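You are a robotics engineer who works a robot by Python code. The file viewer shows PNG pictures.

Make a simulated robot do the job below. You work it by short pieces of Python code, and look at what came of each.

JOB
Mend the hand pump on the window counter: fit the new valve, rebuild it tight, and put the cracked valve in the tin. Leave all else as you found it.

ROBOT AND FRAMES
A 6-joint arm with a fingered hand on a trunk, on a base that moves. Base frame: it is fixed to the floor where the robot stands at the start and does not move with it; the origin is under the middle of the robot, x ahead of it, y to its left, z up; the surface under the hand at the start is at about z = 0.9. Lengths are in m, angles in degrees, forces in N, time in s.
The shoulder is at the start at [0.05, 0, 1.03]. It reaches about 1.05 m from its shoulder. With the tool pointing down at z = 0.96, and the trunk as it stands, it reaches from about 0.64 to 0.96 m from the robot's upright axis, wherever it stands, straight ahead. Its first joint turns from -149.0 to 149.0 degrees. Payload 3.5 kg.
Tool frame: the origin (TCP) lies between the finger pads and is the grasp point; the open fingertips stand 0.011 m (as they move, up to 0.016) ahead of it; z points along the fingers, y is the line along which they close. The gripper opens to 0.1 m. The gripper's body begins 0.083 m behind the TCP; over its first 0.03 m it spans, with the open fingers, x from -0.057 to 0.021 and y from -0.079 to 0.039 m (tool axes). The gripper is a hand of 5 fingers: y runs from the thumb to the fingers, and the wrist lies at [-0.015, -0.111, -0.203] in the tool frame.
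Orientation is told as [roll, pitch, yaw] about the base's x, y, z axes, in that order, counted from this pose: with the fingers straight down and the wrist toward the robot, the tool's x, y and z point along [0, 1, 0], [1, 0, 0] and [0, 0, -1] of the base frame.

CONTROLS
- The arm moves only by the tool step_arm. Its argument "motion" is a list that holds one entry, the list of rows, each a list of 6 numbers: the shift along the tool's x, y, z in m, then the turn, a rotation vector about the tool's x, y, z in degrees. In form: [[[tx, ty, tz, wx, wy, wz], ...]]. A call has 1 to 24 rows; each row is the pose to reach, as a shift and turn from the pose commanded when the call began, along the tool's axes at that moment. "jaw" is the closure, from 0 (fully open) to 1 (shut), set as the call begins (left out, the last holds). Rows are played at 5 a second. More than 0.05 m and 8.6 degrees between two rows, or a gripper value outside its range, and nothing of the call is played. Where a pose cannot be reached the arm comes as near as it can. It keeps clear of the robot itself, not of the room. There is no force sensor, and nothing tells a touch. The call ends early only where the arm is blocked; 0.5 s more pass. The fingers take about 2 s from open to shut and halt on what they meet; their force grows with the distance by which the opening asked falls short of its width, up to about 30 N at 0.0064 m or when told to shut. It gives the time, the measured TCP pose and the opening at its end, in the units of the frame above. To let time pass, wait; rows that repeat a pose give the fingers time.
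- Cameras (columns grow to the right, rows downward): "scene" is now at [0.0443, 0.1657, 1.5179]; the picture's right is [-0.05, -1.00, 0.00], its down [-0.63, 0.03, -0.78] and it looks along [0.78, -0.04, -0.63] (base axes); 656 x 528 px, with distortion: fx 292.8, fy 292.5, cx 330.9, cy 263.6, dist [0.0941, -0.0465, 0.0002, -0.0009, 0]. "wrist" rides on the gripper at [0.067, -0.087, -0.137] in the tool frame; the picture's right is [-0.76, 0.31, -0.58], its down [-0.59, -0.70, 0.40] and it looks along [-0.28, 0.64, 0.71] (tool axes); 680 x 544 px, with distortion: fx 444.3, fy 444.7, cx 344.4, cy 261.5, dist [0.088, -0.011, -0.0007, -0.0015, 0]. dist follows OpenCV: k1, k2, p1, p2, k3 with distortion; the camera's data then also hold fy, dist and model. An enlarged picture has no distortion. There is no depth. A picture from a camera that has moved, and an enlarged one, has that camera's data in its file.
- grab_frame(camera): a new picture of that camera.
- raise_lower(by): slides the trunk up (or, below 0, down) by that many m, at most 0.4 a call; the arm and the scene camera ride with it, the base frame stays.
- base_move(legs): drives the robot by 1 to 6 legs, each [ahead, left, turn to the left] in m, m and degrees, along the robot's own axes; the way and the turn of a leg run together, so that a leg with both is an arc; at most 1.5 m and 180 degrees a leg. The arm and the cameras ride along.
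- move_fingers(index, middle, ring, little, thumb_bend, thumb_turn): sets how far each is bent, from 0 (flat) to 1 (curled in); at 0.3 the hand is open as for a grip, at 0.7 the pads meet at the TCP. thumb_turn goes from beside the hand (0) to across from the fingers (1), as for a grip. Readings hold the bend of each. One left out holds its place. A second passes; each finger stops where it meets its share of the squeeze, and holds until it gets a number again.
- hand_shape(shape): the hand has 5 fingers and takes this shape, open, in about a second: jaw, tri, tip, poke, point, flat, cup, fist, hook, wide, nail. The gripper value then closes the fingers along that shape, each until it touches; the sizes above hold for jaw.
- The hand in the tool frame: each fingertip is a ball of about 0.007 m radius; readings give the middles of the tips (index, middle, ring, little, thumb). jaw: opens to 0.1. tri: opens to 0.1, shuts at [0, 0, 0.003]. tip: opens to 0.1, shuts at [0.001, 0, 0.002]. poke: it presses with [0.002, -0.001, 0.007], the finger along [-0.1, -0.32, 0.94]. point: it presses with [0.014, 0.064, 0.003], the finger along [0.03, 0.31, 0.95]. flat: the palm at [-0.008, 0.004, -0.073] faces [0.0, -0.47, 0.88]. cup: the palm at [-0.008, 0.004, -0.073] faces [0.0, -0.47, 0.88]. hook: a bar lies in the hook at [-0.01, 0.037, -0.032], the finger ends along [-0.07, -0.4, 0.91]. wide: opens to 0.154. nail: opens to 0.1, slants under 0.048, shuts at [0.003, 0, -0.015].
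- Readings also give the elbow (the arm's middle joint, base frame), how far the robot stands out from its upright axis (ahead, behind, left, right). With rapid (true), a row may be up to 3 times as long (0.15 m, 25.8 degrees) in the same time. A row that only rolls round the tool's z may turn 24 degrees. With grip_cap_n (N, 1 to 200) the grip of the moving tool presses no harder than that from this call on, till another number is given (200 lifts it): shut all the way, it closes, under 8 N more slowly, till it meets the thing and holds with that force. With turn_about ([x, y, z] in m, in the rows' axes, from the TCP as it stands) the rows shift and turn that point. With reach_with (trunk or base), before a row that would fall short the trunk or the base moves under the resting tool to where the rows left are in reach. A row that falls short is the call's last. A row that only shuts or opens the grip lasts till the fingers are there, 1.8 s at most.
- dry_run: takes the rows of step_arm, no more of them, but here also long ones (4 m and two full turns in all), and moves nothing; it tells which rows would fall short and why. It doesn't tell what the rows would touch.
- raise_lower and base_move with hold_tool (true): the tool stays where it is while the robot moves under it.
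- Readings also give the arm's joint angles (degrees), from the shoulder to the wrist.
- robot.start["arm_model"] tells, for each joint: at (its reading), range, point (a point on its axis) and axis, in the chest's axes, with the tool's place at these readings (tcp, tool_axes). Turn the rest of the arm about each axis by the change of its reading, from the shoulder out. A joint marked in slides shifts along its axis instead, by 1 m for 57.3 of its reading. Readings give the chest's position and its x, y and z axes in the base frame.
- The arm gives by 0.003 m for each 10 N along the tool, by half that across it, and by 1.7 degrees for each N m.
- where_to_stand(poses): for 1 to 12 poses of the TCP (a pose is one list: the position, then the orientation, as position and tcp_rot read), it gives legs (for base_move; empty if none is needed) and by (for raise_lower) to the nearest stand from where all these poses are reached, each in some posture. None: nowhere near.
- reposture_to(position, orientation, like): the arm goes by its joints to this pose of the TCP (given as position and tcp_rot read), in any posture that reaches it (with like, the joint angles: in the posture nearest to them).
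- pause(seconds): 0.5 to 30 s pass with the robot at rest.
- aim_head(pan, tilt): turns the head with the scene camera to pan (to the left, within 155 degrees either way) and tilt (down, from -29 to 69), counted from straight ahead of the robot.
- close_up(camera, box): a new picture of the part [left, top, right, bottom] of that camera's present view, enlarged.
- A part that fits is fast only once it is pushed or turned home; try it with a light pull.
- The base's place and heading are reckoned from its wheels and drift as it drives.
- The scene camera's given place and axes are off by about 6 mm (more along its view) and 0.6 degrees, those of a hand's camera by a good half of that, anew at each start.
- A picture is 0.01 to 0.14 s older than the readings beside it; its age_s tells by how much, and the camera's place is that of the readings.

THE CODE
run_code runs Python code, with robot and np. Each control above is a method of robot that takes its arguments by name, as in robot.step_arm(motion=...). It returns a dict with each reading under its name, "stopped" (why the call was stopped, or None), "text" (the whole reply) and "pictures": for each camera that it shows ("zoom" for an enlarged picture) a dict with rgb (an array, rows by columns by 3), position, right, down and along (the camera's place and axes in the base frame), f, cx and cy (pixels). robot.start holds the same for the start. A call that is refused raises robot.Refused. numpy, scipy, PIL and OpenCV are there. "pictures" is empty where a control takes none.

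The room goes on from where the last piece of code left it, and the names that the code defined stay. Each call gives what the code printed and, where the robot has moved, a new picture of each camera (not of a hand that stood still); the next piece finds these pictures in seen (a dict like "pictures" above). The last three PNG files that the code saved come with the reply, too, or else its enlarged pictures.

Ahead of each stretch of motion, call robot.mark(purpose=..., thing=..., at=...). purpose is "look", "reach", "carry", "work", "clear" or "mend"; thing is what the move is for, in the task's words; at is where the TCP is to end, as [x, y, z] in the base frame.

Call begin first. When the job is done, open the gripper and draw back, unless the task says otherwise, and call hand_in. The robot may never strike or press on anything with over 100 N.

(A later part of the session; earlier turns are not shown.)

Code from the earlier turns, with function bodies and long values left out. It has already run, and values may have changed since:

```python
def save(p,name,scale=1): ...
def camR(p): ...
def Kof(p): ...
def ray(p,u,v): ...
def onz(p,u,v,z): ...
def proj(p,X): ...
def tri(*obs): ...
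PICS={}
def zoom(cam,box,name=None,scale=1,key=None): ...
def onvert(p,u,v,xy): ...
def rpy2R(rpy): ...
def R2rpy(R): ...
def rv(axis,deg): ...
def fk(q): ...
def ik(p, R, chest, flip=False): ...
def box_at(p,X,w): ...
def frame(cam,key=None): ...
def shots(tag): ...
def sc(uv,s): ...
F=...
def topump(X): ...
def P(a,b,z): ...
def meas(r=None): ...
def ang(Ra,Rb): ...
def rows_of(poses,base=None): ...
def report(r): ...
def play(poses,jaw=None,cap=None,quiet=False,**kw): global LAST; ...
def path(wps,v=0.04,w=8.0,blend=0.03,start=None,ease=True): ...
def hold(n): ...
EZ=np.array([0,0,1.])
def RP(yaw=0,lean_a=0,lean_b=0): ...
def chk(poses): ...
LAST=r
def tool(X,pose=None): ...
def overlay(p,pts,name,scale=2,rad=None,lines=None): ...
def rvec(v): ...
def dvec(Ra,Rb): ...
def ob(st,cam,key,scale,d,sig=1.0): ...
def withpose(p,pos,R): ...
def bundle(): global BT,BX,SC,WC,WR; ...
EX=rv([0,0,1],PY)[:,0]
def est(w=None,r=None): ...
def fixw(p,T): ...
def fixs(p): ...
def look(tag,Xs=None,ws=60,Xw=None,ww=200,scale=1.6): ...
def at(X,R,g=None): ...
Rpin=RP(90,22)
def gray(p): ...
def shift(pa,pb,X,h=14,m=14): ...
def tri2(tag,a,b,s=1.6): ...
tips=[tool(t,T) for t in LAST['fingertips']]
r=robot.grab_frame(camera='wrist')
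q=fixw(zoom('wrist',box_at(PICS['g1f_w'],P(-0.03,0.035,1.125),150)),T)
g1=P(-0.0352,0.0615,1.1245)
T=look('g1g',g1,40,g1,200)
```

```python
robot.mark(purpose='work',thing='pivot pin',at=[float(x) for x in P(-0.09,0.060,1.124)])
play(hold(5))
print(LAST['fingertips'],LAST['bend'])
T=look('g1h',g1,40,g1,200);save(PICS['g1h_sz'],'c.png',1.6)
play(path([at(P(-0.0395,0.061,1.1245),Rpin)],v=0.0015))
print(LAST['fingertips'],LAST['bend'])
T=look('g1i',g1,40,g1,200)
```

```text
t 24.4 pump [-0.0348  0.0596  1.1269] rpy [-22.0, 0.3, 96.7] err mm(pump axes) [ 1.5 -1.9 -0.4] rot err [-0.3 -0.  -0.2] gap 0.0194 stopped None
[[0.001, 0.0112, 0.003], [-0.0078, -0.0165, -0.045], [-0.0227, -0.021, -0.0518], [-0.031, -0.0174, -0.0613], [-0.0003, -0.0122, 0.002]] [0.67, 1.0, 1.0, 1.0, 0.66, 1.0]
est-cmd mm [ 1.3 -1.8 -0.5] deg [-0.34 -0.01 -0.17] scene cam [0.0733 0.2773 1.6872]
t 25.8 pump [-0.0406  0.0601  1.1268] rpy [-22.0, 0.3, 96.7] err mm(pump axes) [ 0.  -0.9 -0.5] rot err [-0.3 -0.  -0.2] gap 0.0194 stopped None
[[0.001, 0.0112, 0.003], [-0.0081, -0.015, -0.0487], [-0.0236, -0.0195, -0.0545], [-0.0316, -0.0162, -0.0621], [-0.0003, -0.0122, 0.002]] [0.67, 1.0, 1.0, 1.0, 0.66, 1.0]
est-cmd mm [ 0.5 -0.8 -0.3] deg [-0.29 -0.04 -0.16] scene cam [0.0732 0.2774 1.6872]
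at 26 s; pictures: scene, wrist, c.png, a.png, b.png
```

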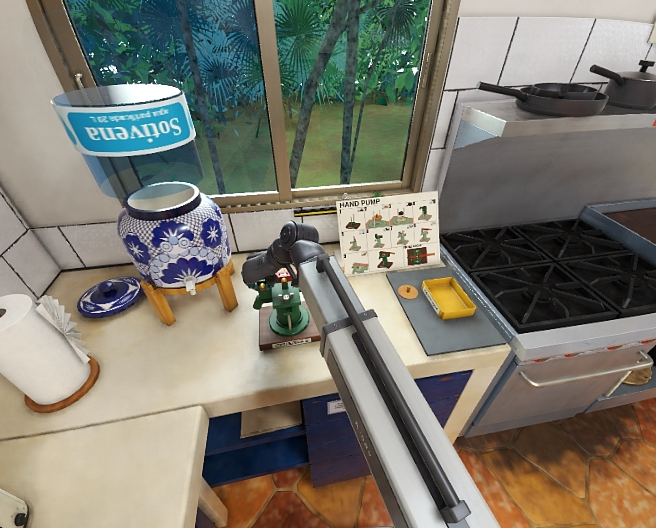

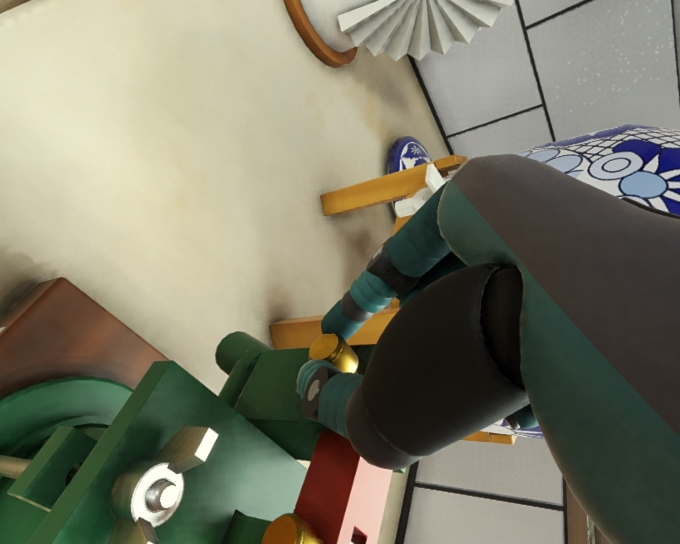

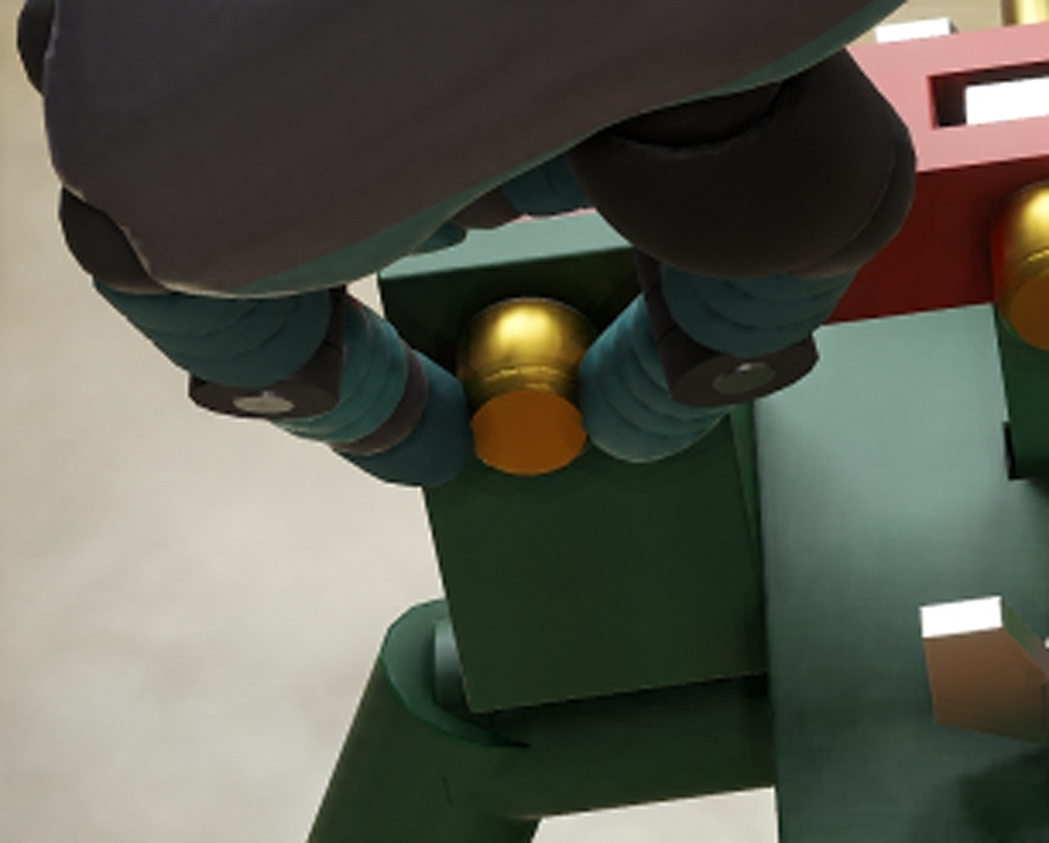

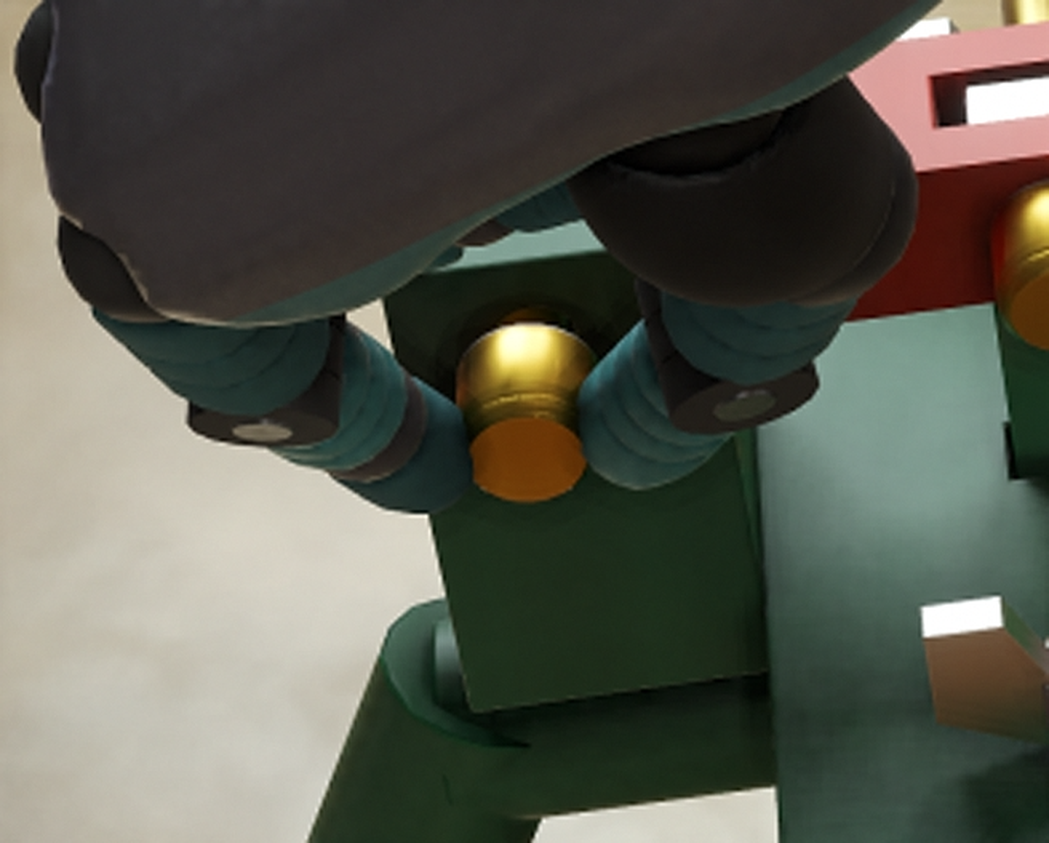

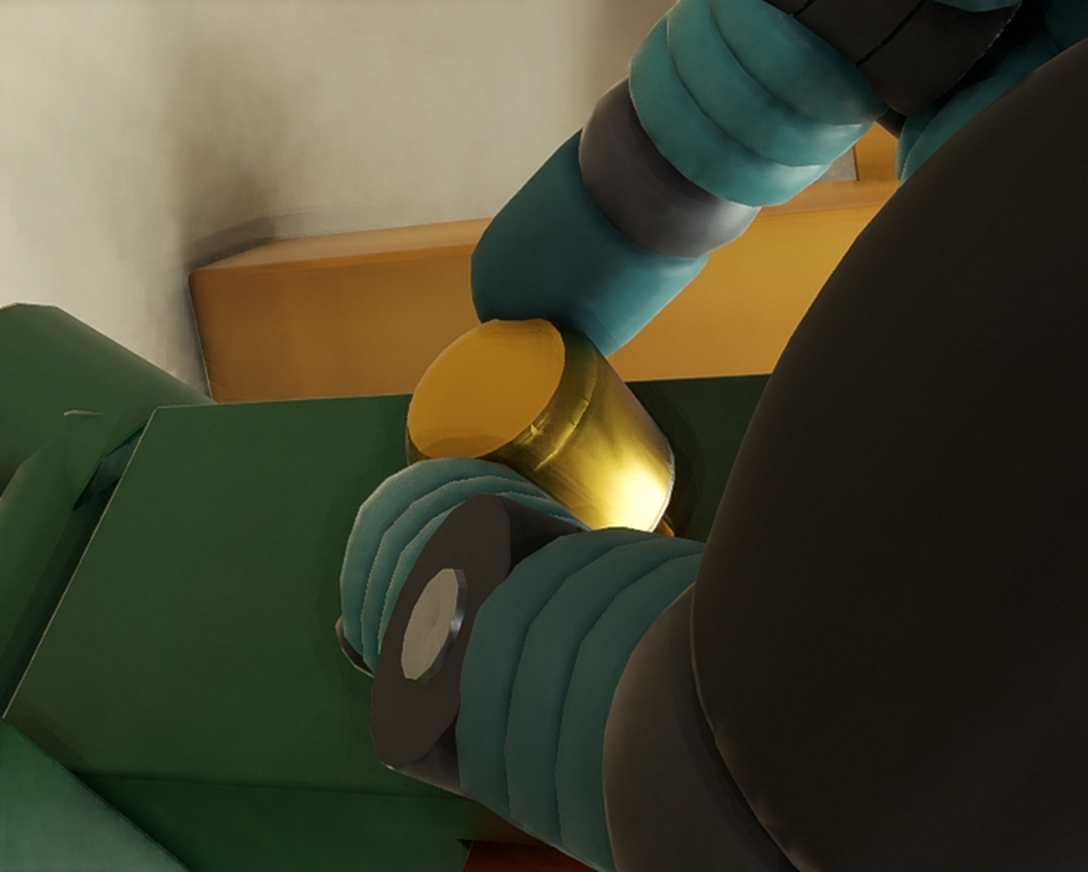

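```python
play(path([at(P(-0.088,0.060,1.1245),Rpin)],v=0.008))
print(LAST['fingertips'],LAST['bend'])
T=look('g1j',P(-0.055,0.06,1.124),50,P(-0.055,0.06,1.124),260)
```

```text
t 27.7 pump [-0.0893  0.0578  1.1255] rpy [-22.1, 0.2, 96.7] err mm(pump axes) [-0.2 -2.2 -1.8] rot err [-0.2 -0.1 -0.2] gap 0.0193 stopped None
[[0.0008, 0.0133, 0.0029], [-0.0081, -0.015, -0.0487], [-0.0236, -0.0195, -0.0545], [-0.0316, -0.0162, -0.0621], [0.0003, -0.0119, 0.0011]] [0.66, 1.0, 1.0, 1.0, 0.66, 1.0]
est-cmd mm [ 0.2 -0.5 -1. ] deg [-0.26 -0.11 -0.15] scene cam [0.0728 0.2777 1.6872]
at 28 s; pictures: scene, wrist, a.png, b.png
```

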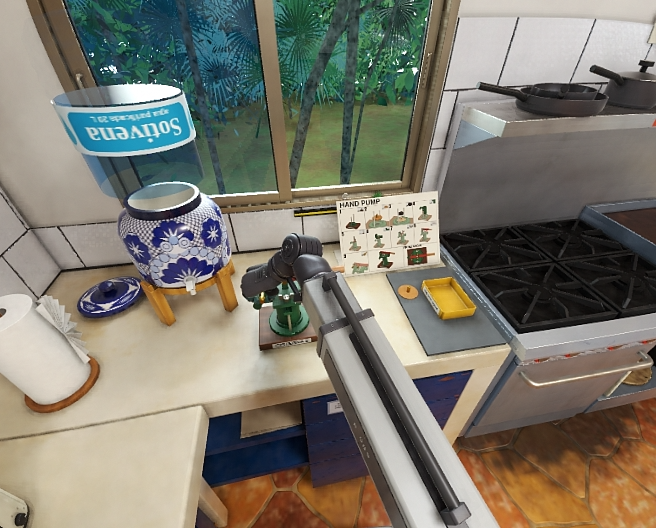

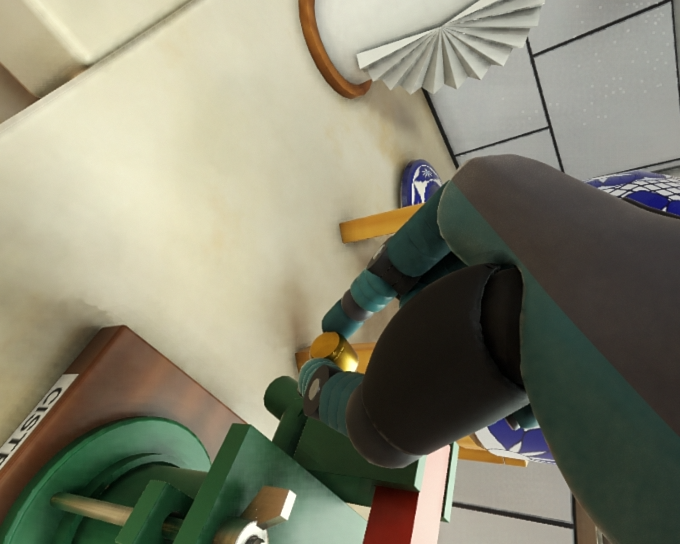

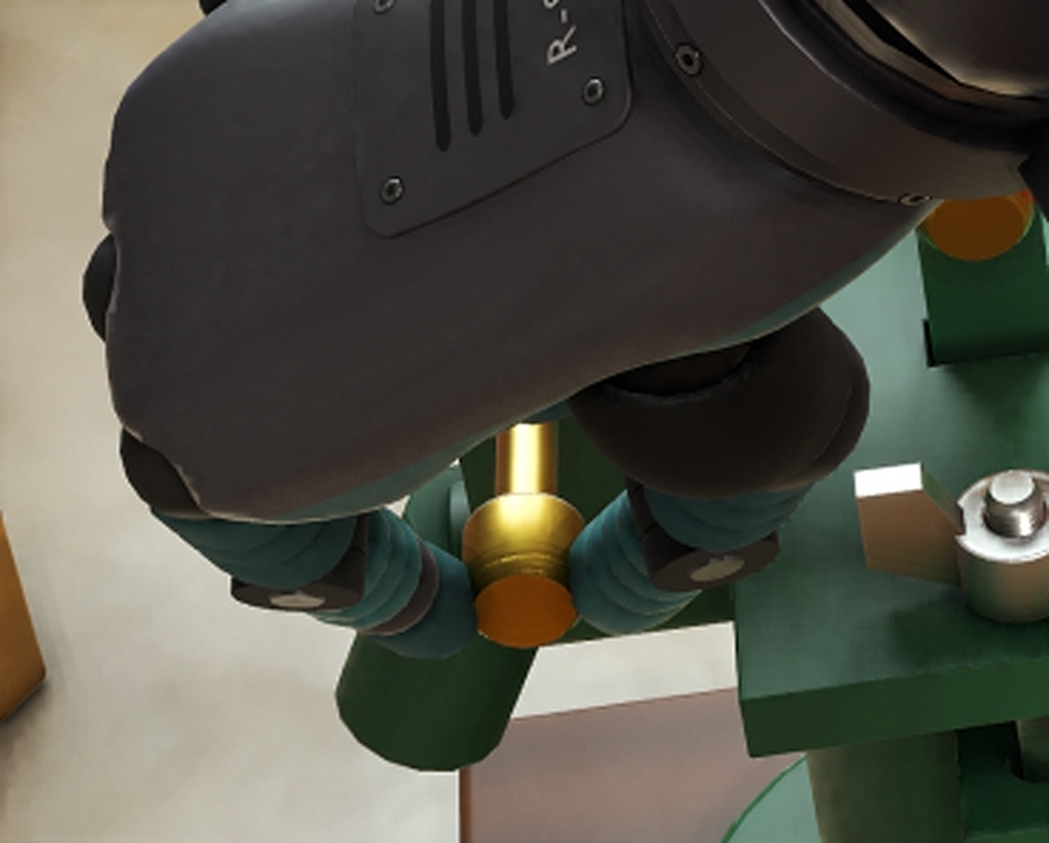

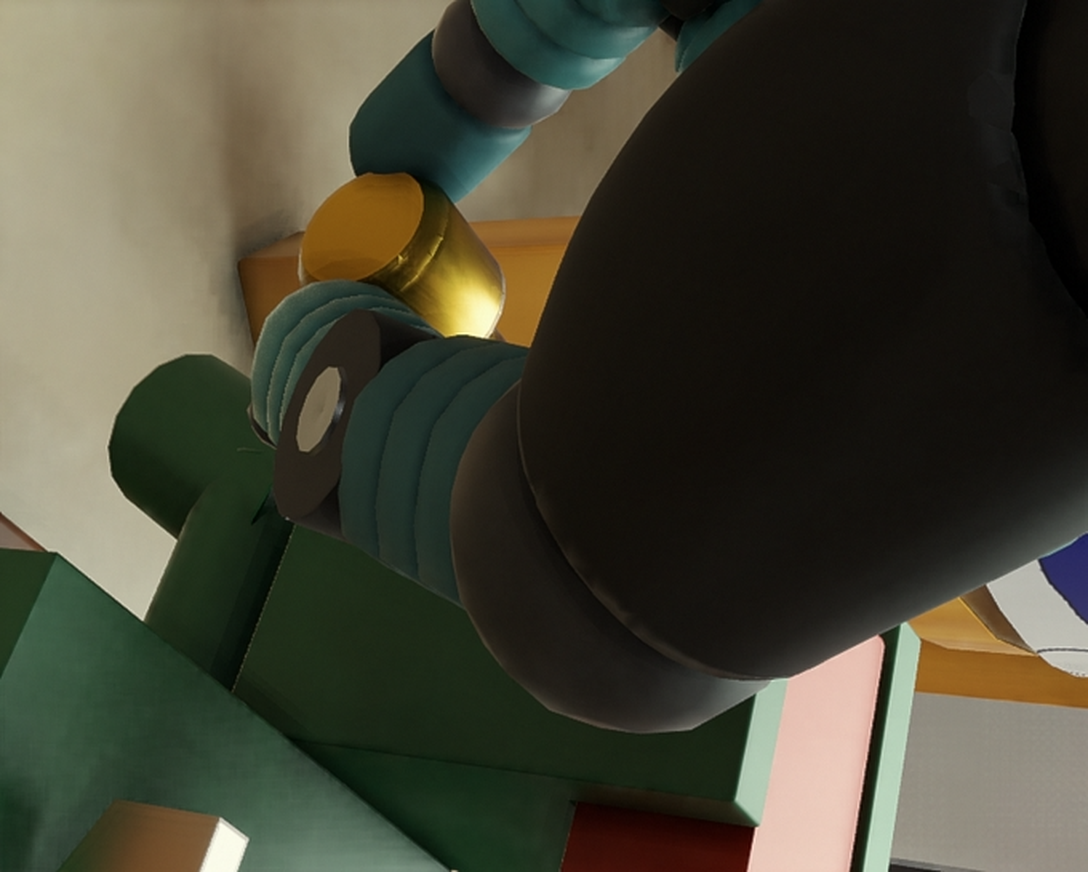

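```python
ZC=0.904
Rlay=RP(90,17.5)
lay1=P(-0.125,-0.17,ZC+0.0085)
robot.mark(purpose='carry',thing='pivot pin',at=[float(x) for x in lay1])
wp=[at(P(-0.128,0.06,1.1245),Rpin),at(P(-0.128,-0.14,1.06),Rlay),at(lay1+0.03*EZ,Rlay),at(lay1+0.003*EZ,Rlay)]
chk(wp)
play(path(wp,v=0.035,blend=[0.012,0.05,0.01]))
print(LAST['fingertips'],LAST['bend'])
T=look('l1',lay1+0.02*EX,50,lay1,260)
```

```text
[-0.1291  0.06    1.1273] [-23. 104.   0.   2.  31. -75. -82.] True
[-0.1289 -0.14    1.0629] [   0.   97.    0.    2.   39.  -86. -102.] True
[-0.1259 -0.17    0.9454] [   3.   84.    0.    2.   40.  -78. -113.] True
[-0.1259 -0.17    0.9184] [   3.   81.    0.    2.   41.  -76. -115.] True
t 30.7 pump [-0.1248 -0.1693  0.917 ] rpy [-17.4, 0.1, 96.9] err mm(pump axes) [ 1.1  0.7 -1.4] rot err [-0.1  0.1 -0. ] gap 0.0193 stopped None
[[0.0008, 0.0133, 0.0029], [-0.0081, -0.015, -0.0487], [-0.0236, -0.0195, -0.0545], [-0.0316, -0.0162, -0.0621], [0.0003, -0.0119, 0.0011]] [0.66, 1.0, 1.0, 1.0, 0.66, 1.0]
est-cmd mm [ 1.8  0.8 -1.1] deg [-0.16  0.07  0.05] scene cam [0.073  0.2769 1.6873]
at 31 s; pictures: scene, wrist, a.png, b.png
```

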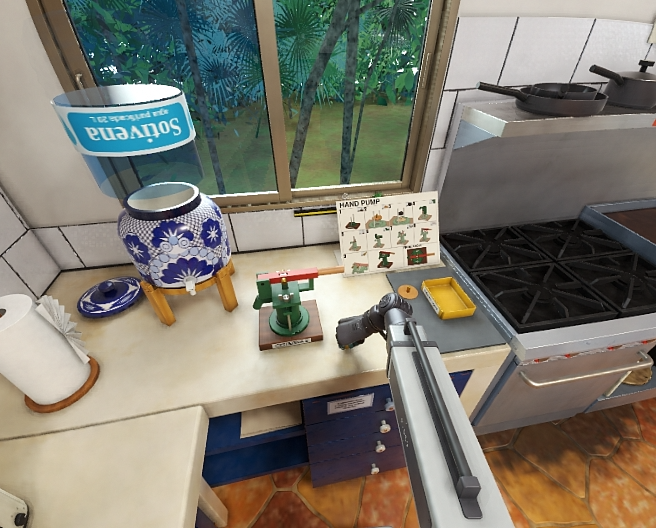

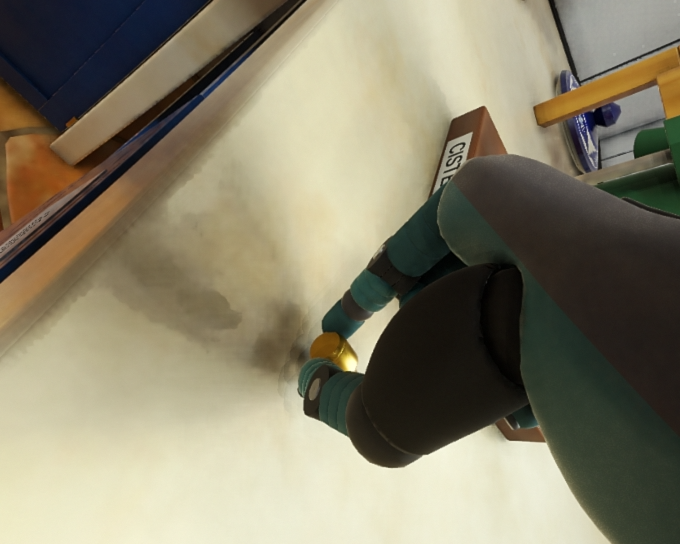

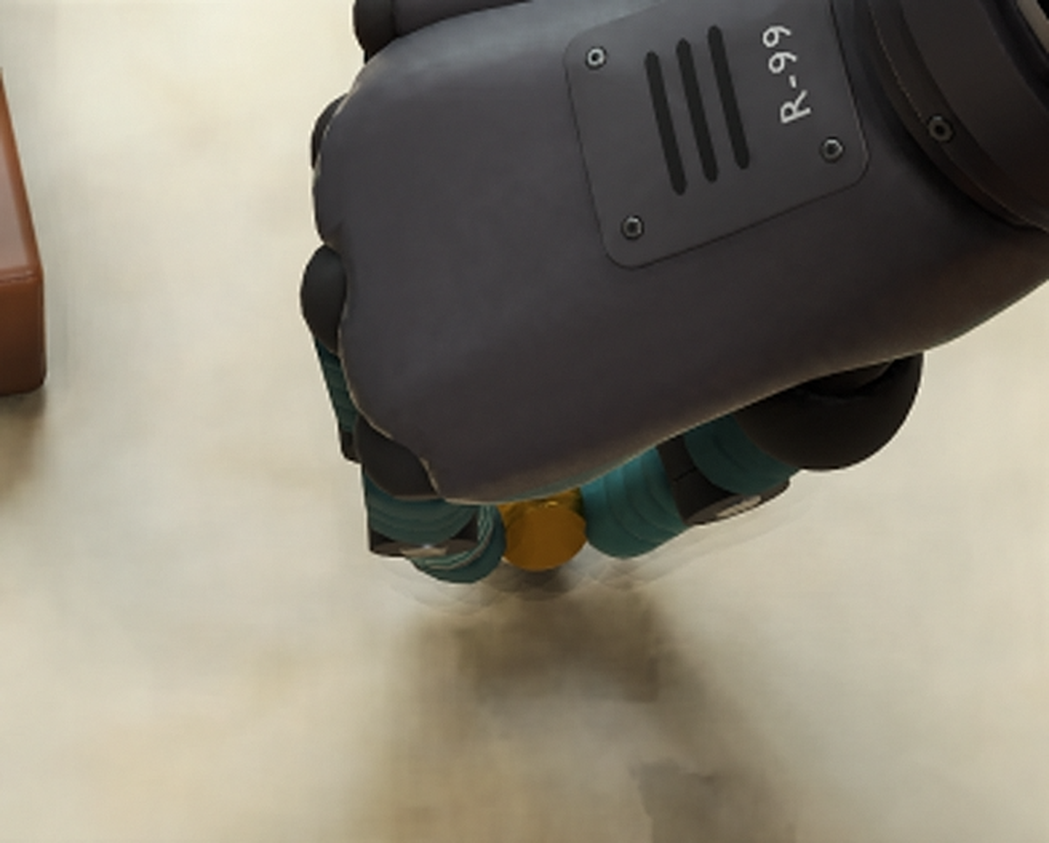

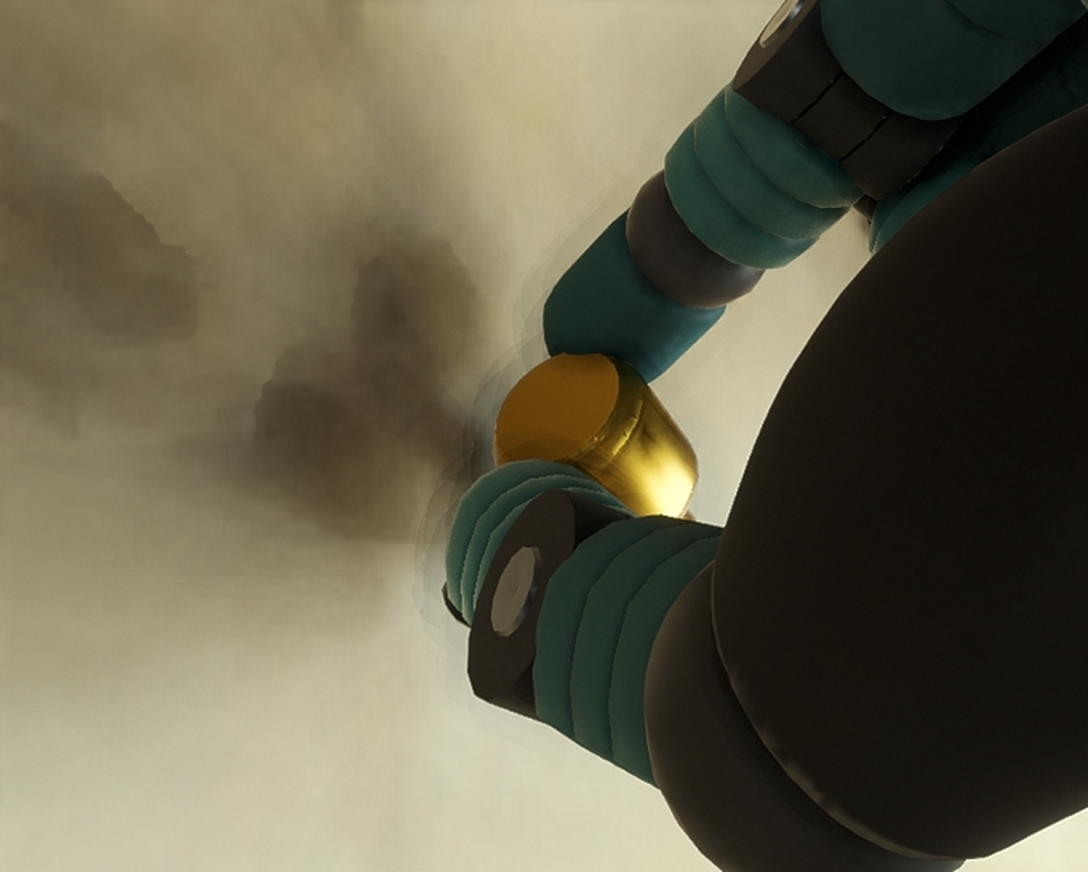

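```python
s=PICS['l1_s']
PICS['r1_top']=fixs(zoom('scene',box_at(s,P(-0.02,0.0,1.105),70),'c.png',2))
PICS['r1_bot']=fixs(zoom('scene',box_at(s,[0.72,0.38,0.96],110)))
play([at(lay1,Rlay)]*2)
robot.mark(purpose='clear',thing='pivot pin',at=[float(x) for x in lay1+0.03*EZ])
play(hold(3),jaw=0.72)
print(LAST['fingertips'],LAST['bend'])
T=look('l1b',lay1+0.02*EX,50,lay1,260)
```

```text
t 31.3 pump [-0.1255 -0.1699  0.9143] rpy [-17.4, 0.1, 96.9] err mm(pump axes) [ 0.4  0.1 -1.1] rot err [-0.1  0.1 -0. ] gap 0.0193 stopped None
t 33.2 pump [-0.1256 -0.1699  0.9146] rpy [-17.4, 0.1, 96.9] err mm(pump axes) [ 0.3  0.1 -0.8] rot err [-0.1  0.1 -0. ] gap 0.0262 stopped None
[[0.0003, 0.0209, 0.0039], [-0.0097, -0.0125, -0.0332], [-0.0244, -0.0172, -0.042], [-0.034, -0.0144, -0.052], [0.0002, -0.021, 0.0025]] [0.57, 0.92, 0.94, 0.97, 0.58, 1.0]
est-cmd mm [ 1.2  0.  -0.5] deg [-0.14  0.1   0.06] scene cam [0.0729 0.2768 1.6873]
at 33 s; pictures: scene, wrist, c.png, a.png, b.png
```

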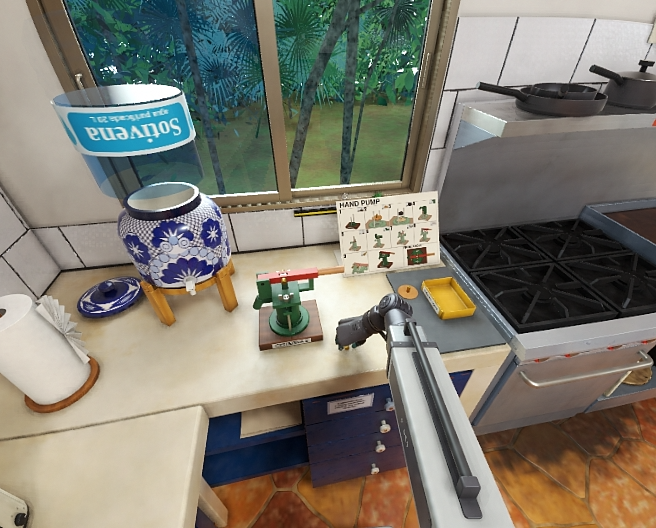

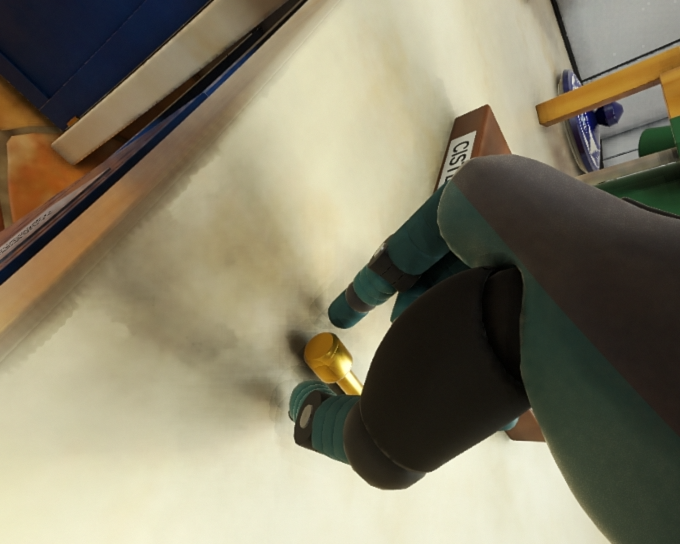

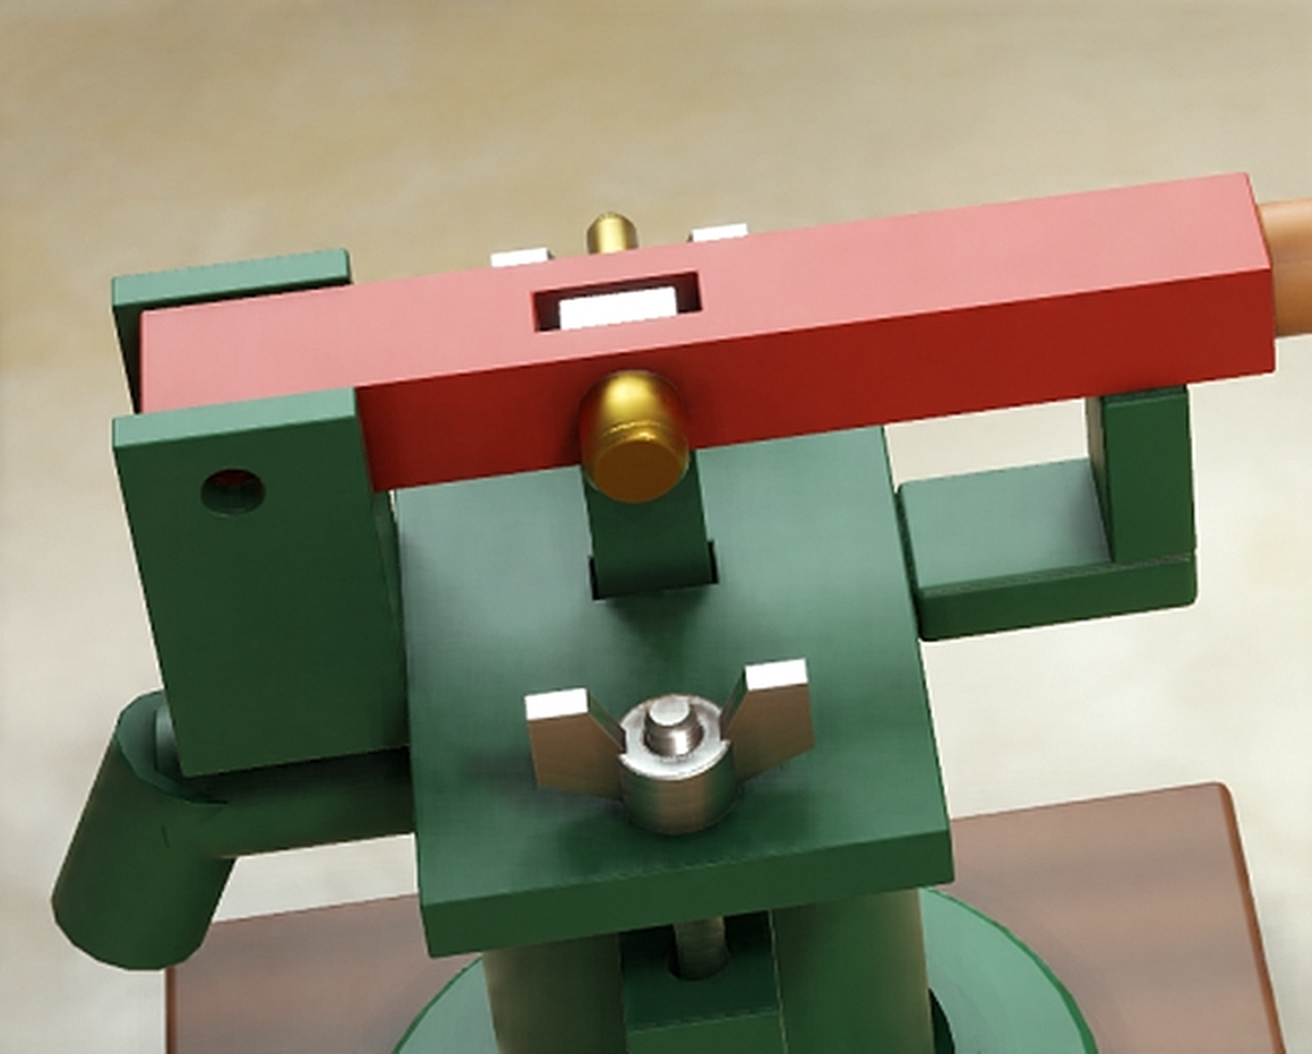

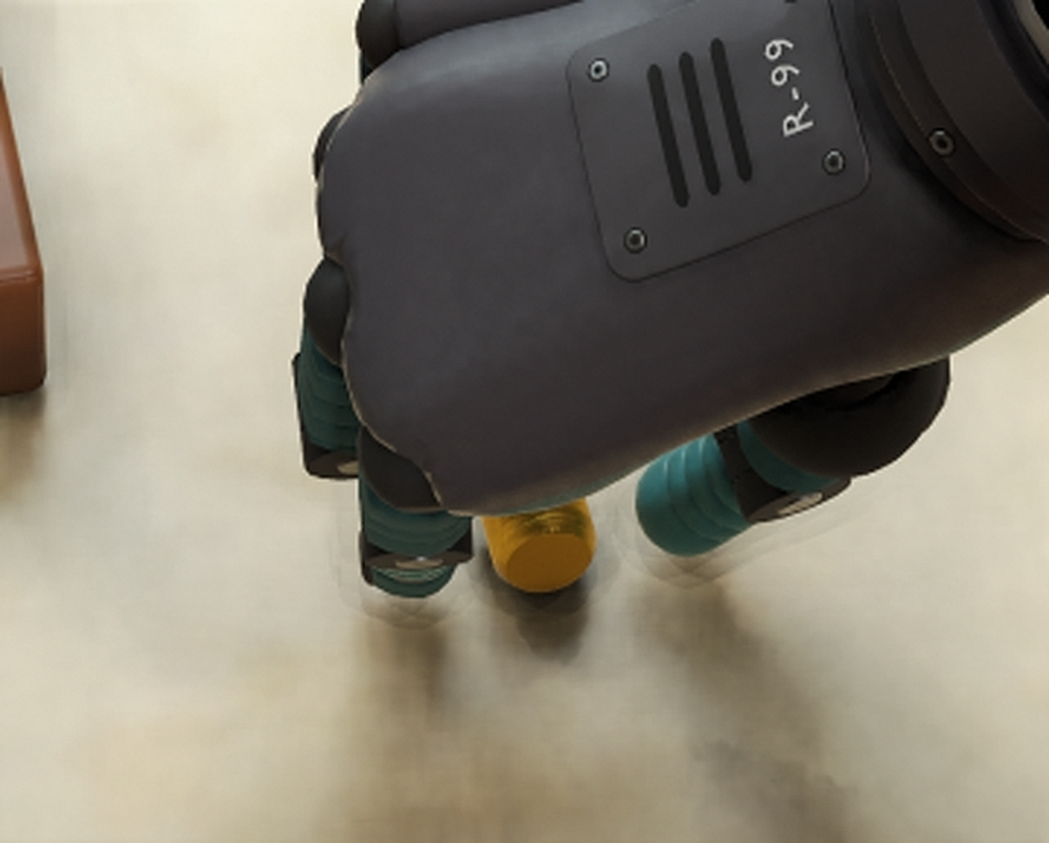

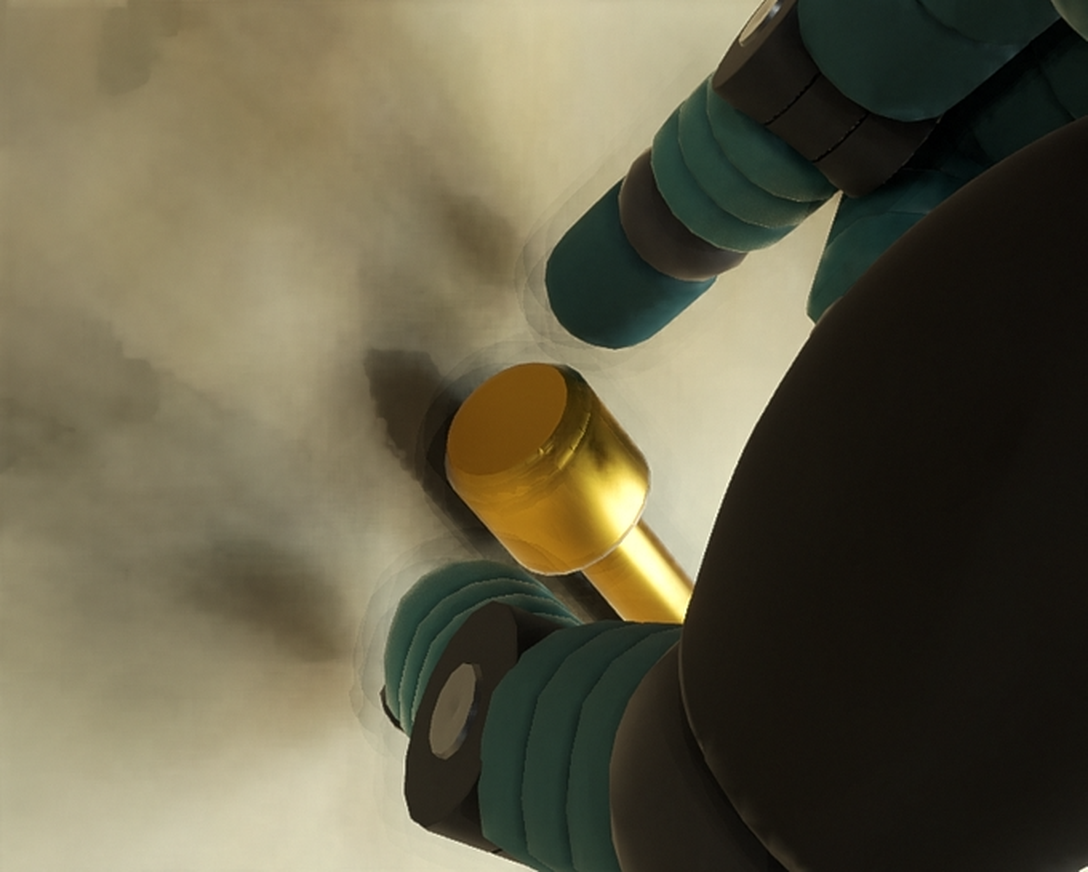

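```python
print('pin on counter',tri2('l1b',(545,561),(507,419)))
q=PICS['r1_top']
def oz(q,uv,z,s=2): return topump(onz(q,*sc(uv,s),z))
for n,uv,z in [('rod',(668,714),1.0966),('capFTL',(423,906),1.078),('capFTR',(947,831),1.078),('chkNL',(114,449),1.136),('chkNR',(358,419),1.136),('chkFL',(113,277),1.136),('hole',(233,491),1.124),('pin2',(637,471),1.1235),('levTFR',(1270,268),1.136),('levTBR',(1247,173),1.136),('levTBL',(143,312),1.136),('blockBR',(1224,783),0.929),('wingLf',(526,719),1.101),('wingRf',(807,683),1.101),('farwingL',(492,255),1.101),('farwingR',(747,224),1.101)]: print(n,oz(q,uv,z))
print([ (n,oz(fixs(PICS['s2_top']),F[n][1],z)) for n,z in [('rodN',1.0966),('capFTL',1.078),('capFTR',1.078),('pin2',1.1235),('blockBR',.929)]])
```

```text
pin on counter (array([-0.1265, -0.168 ,  0.9084]), array([0.0037, 0.002 , 0.0057]), [0.0001, 0.0001])
rod [-0.0522 -0.0007  1.0966]
capFTL [-0.0672  0.0386  1.078 ]
capFTR [-0.0661 -0.0404  1.078 ]
chkNL [-0.0216  0.0757  1.136 ]
chkNR [-0.0215  0.0398  1.136 ]
chkFL [0.0187 0.0764 1.136 ]
hole [-0.0206  0.06    1.124 ]
pin2 [-0.0268 -0.0003  1.1235]
levTFR [-0.012  -0.0999  1.136 ]
levTBR [ 0.0116 -0.0997  1.136 ]
levTBL [0.0094 0.0717 1.136 ]
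blockBR [ 0.0809 -0.0984  0.929 ]
wingLf [-0.0539  0.0201  1.101 ]
wingRf [-0.0539 -0.022   1.101 ]
farwingL [0.0556 0.021  1.101 ]
farwingR [ 0.0559 -0.021   1.101 ]
[('rodN', array([-0.0514, -0.0005,  1.0966])), ('capFTL', array([-0.0654,  0.0393,  1.078 ])), ('capFTR', array([-0.0656, -0.0404,  1.078 ])), ('pin2', array([-0.0253, -0.0004,  1.1235])), ('blockBR', array([ 0.0802, -0.0987,  0.929 ]))]
at 33 s; pictures: none, as the robot has not moved
```

```python
ZC=0.9005
g2=P(-0.0247,0.0002,1.1240)
robot.mark(purpose='reach',thing='link pin',at=[float(x) for x in g2])
wp=[at(lay1+0.05*EZ,Rlay),at(P(-0.11,-0.12,1.13),Rpin),at(g2+0.03*EZ-0.018*EX,Rpin),at(g2,Rpin)]
play(path(wp,v=0.04,blend=[0.025,0.05,0.015]))
print(LAST['fingertips'],LAST['bend'])
T=look('g2',g2,40,g2,200)
```

```text
t 36.0 pump [-0.0241 -0.0009  1.1248] rpy [-21.8, 0.0, 96.8] err mm(pump axes) [ 1.7 -1.1 -2. ] rot err [-0.   0.2 -0.1] gap 0.0262 stopped None
[[0.0003, 0.0209, 0.0039], [-0.0089, -0.0121, -0.032], [-0.0238, -0.0155, -0.041], [-0.0331, -0.0165, -0.0495], [0.0002, -0.021, 0.0025]] [0.57, 0.91, 0.94, 0.96, 0.58, 1.0]
est-cmd mm [ 2.7 -0.9 -1.8] deg [-0.    0.15 -0.07] scene cam [0.0732 0.2775 1.6872]
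at 36 s; pictures: scene, wrist, a.png, b.png
```

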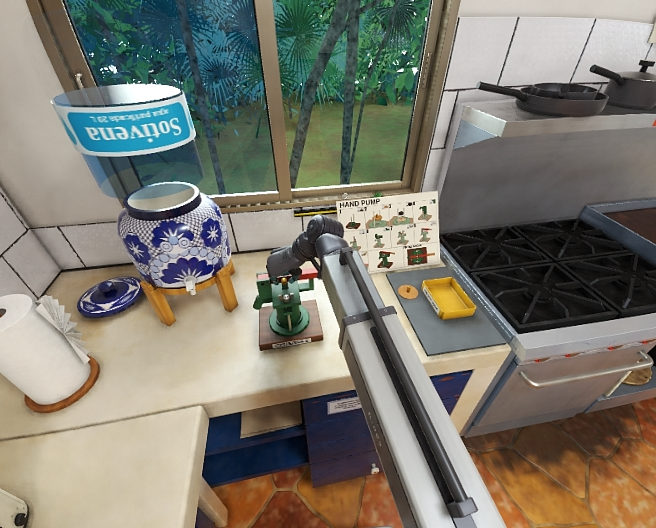

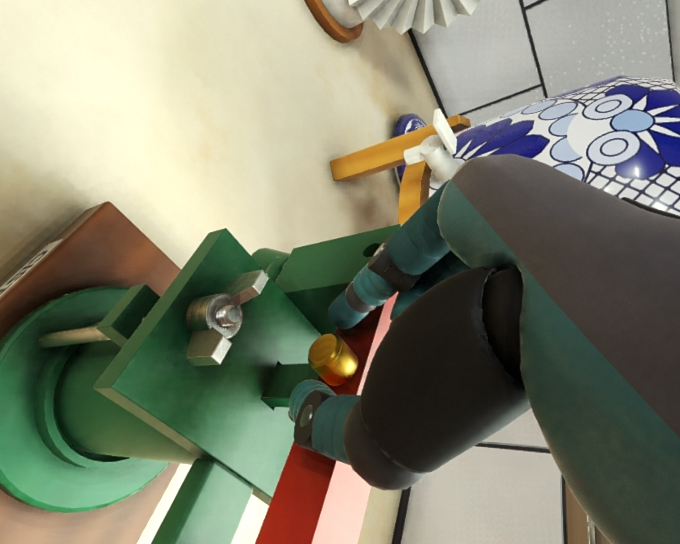

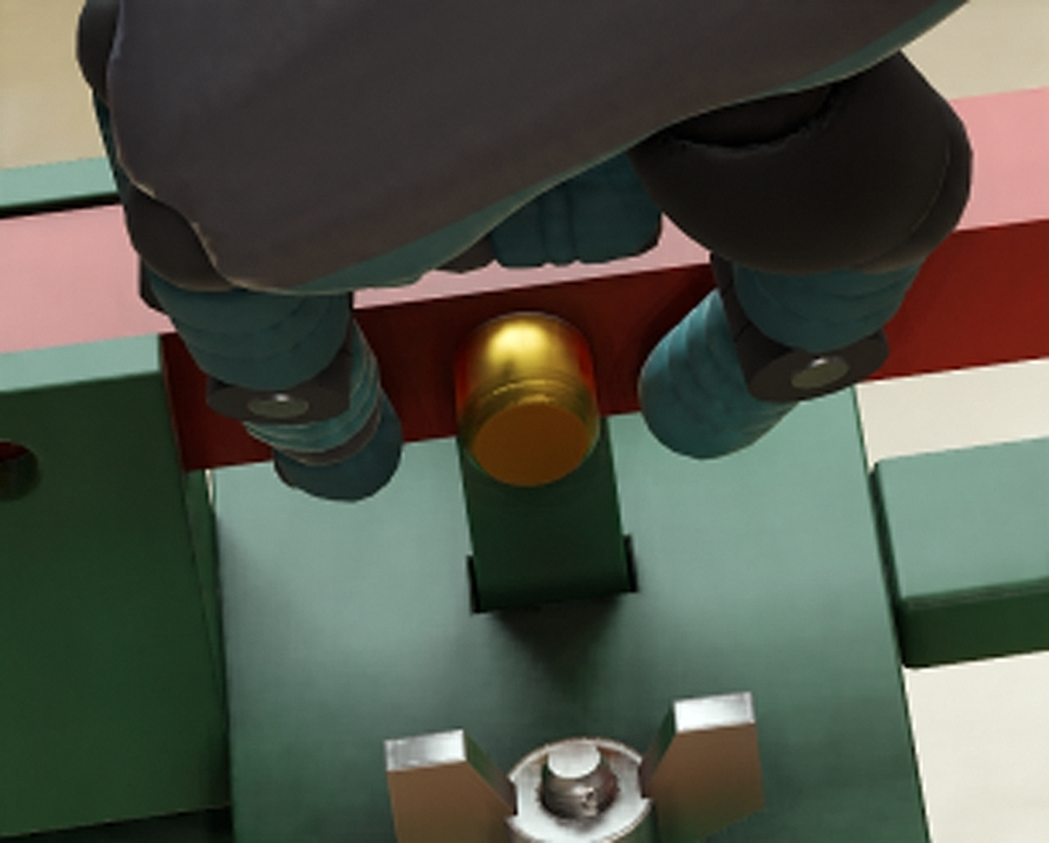

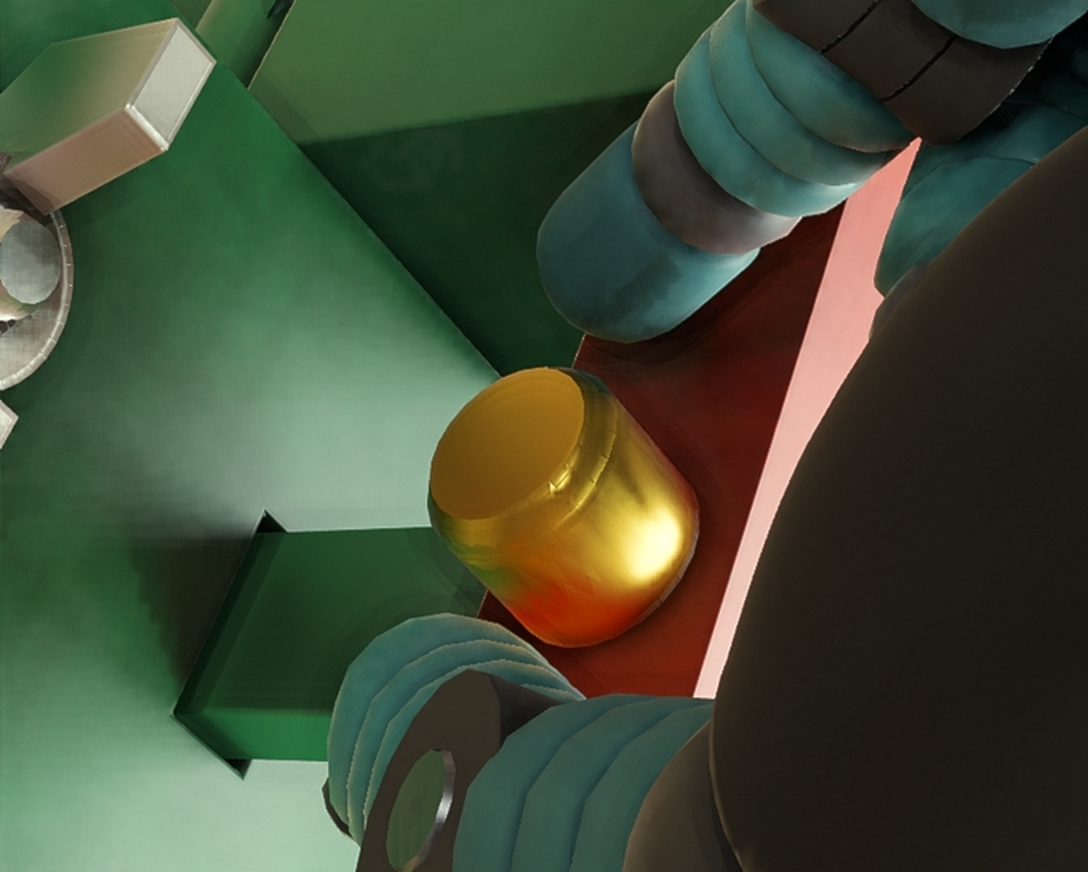

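```python
g2=P(-0.0252,0.0004,1.1242)
play([at(g2,Rpin)]*11,jaw=1.0,cap=12)
print(LAST['fingertips'],LAST['bend'])
robot.mark(purpose='work',thing='link pin',at=[float(x) for x in P(-0.09,0.0,1.124)])
play(path([at(g2-0.006*EX,Rpin)],v=0.002))
print(LAST['fingertips'],LAST['bend'])
T=look('g2b',g2,40,g2,200)
```

```text
t 39.2 pump [-0.026  -0.0017  1.1261] rpy [-21.9, 0.0, 96.8] err mm(pump axes) [ 0.3 -2.1 -0.9] rot err [-0.   0.1 -0.1] gap 0.0086 stopped None
[[0.0019, 0.012, 0.0031], [-0.0079, -0.0164, -0.0493], [-0.0235, -0.0199, -0.0552], [-0.0324, -0.0177, -0.0629], [0.0003, -0.0137, 0.0033]] [0.66, 1.0, 1.0, 1.0, 0.66, 1.0]
t 40.4 pump [-0.0325 -0.0009  1.1267] rpy [-21.9, 0.0, 96.8] err mm(pump axes) [-0.2 -1.3 -0.3] rot err [-0.   0.1 -0.1] gap 0.0088 stopped None
[[0.0019, 0.012, 0.0031], [-0.0079, -0.0164, -0.0493], [-0.0235, -0.0199, -0.0552], [-0.0324, -0.0177, -0.0629], [0.0012, -0.0127, 0.0031]] [0.66, 1.0, 1.0, 1.0, 0.66, 1.0]
est-cmd mm [ 1.  -0.3  0.1] deg [-0.01  0.09 -0.11] scene cam [0.0731 0.2775 1.6872]
at 40 s; pictures: scene, wrist, a.png, b.png
```

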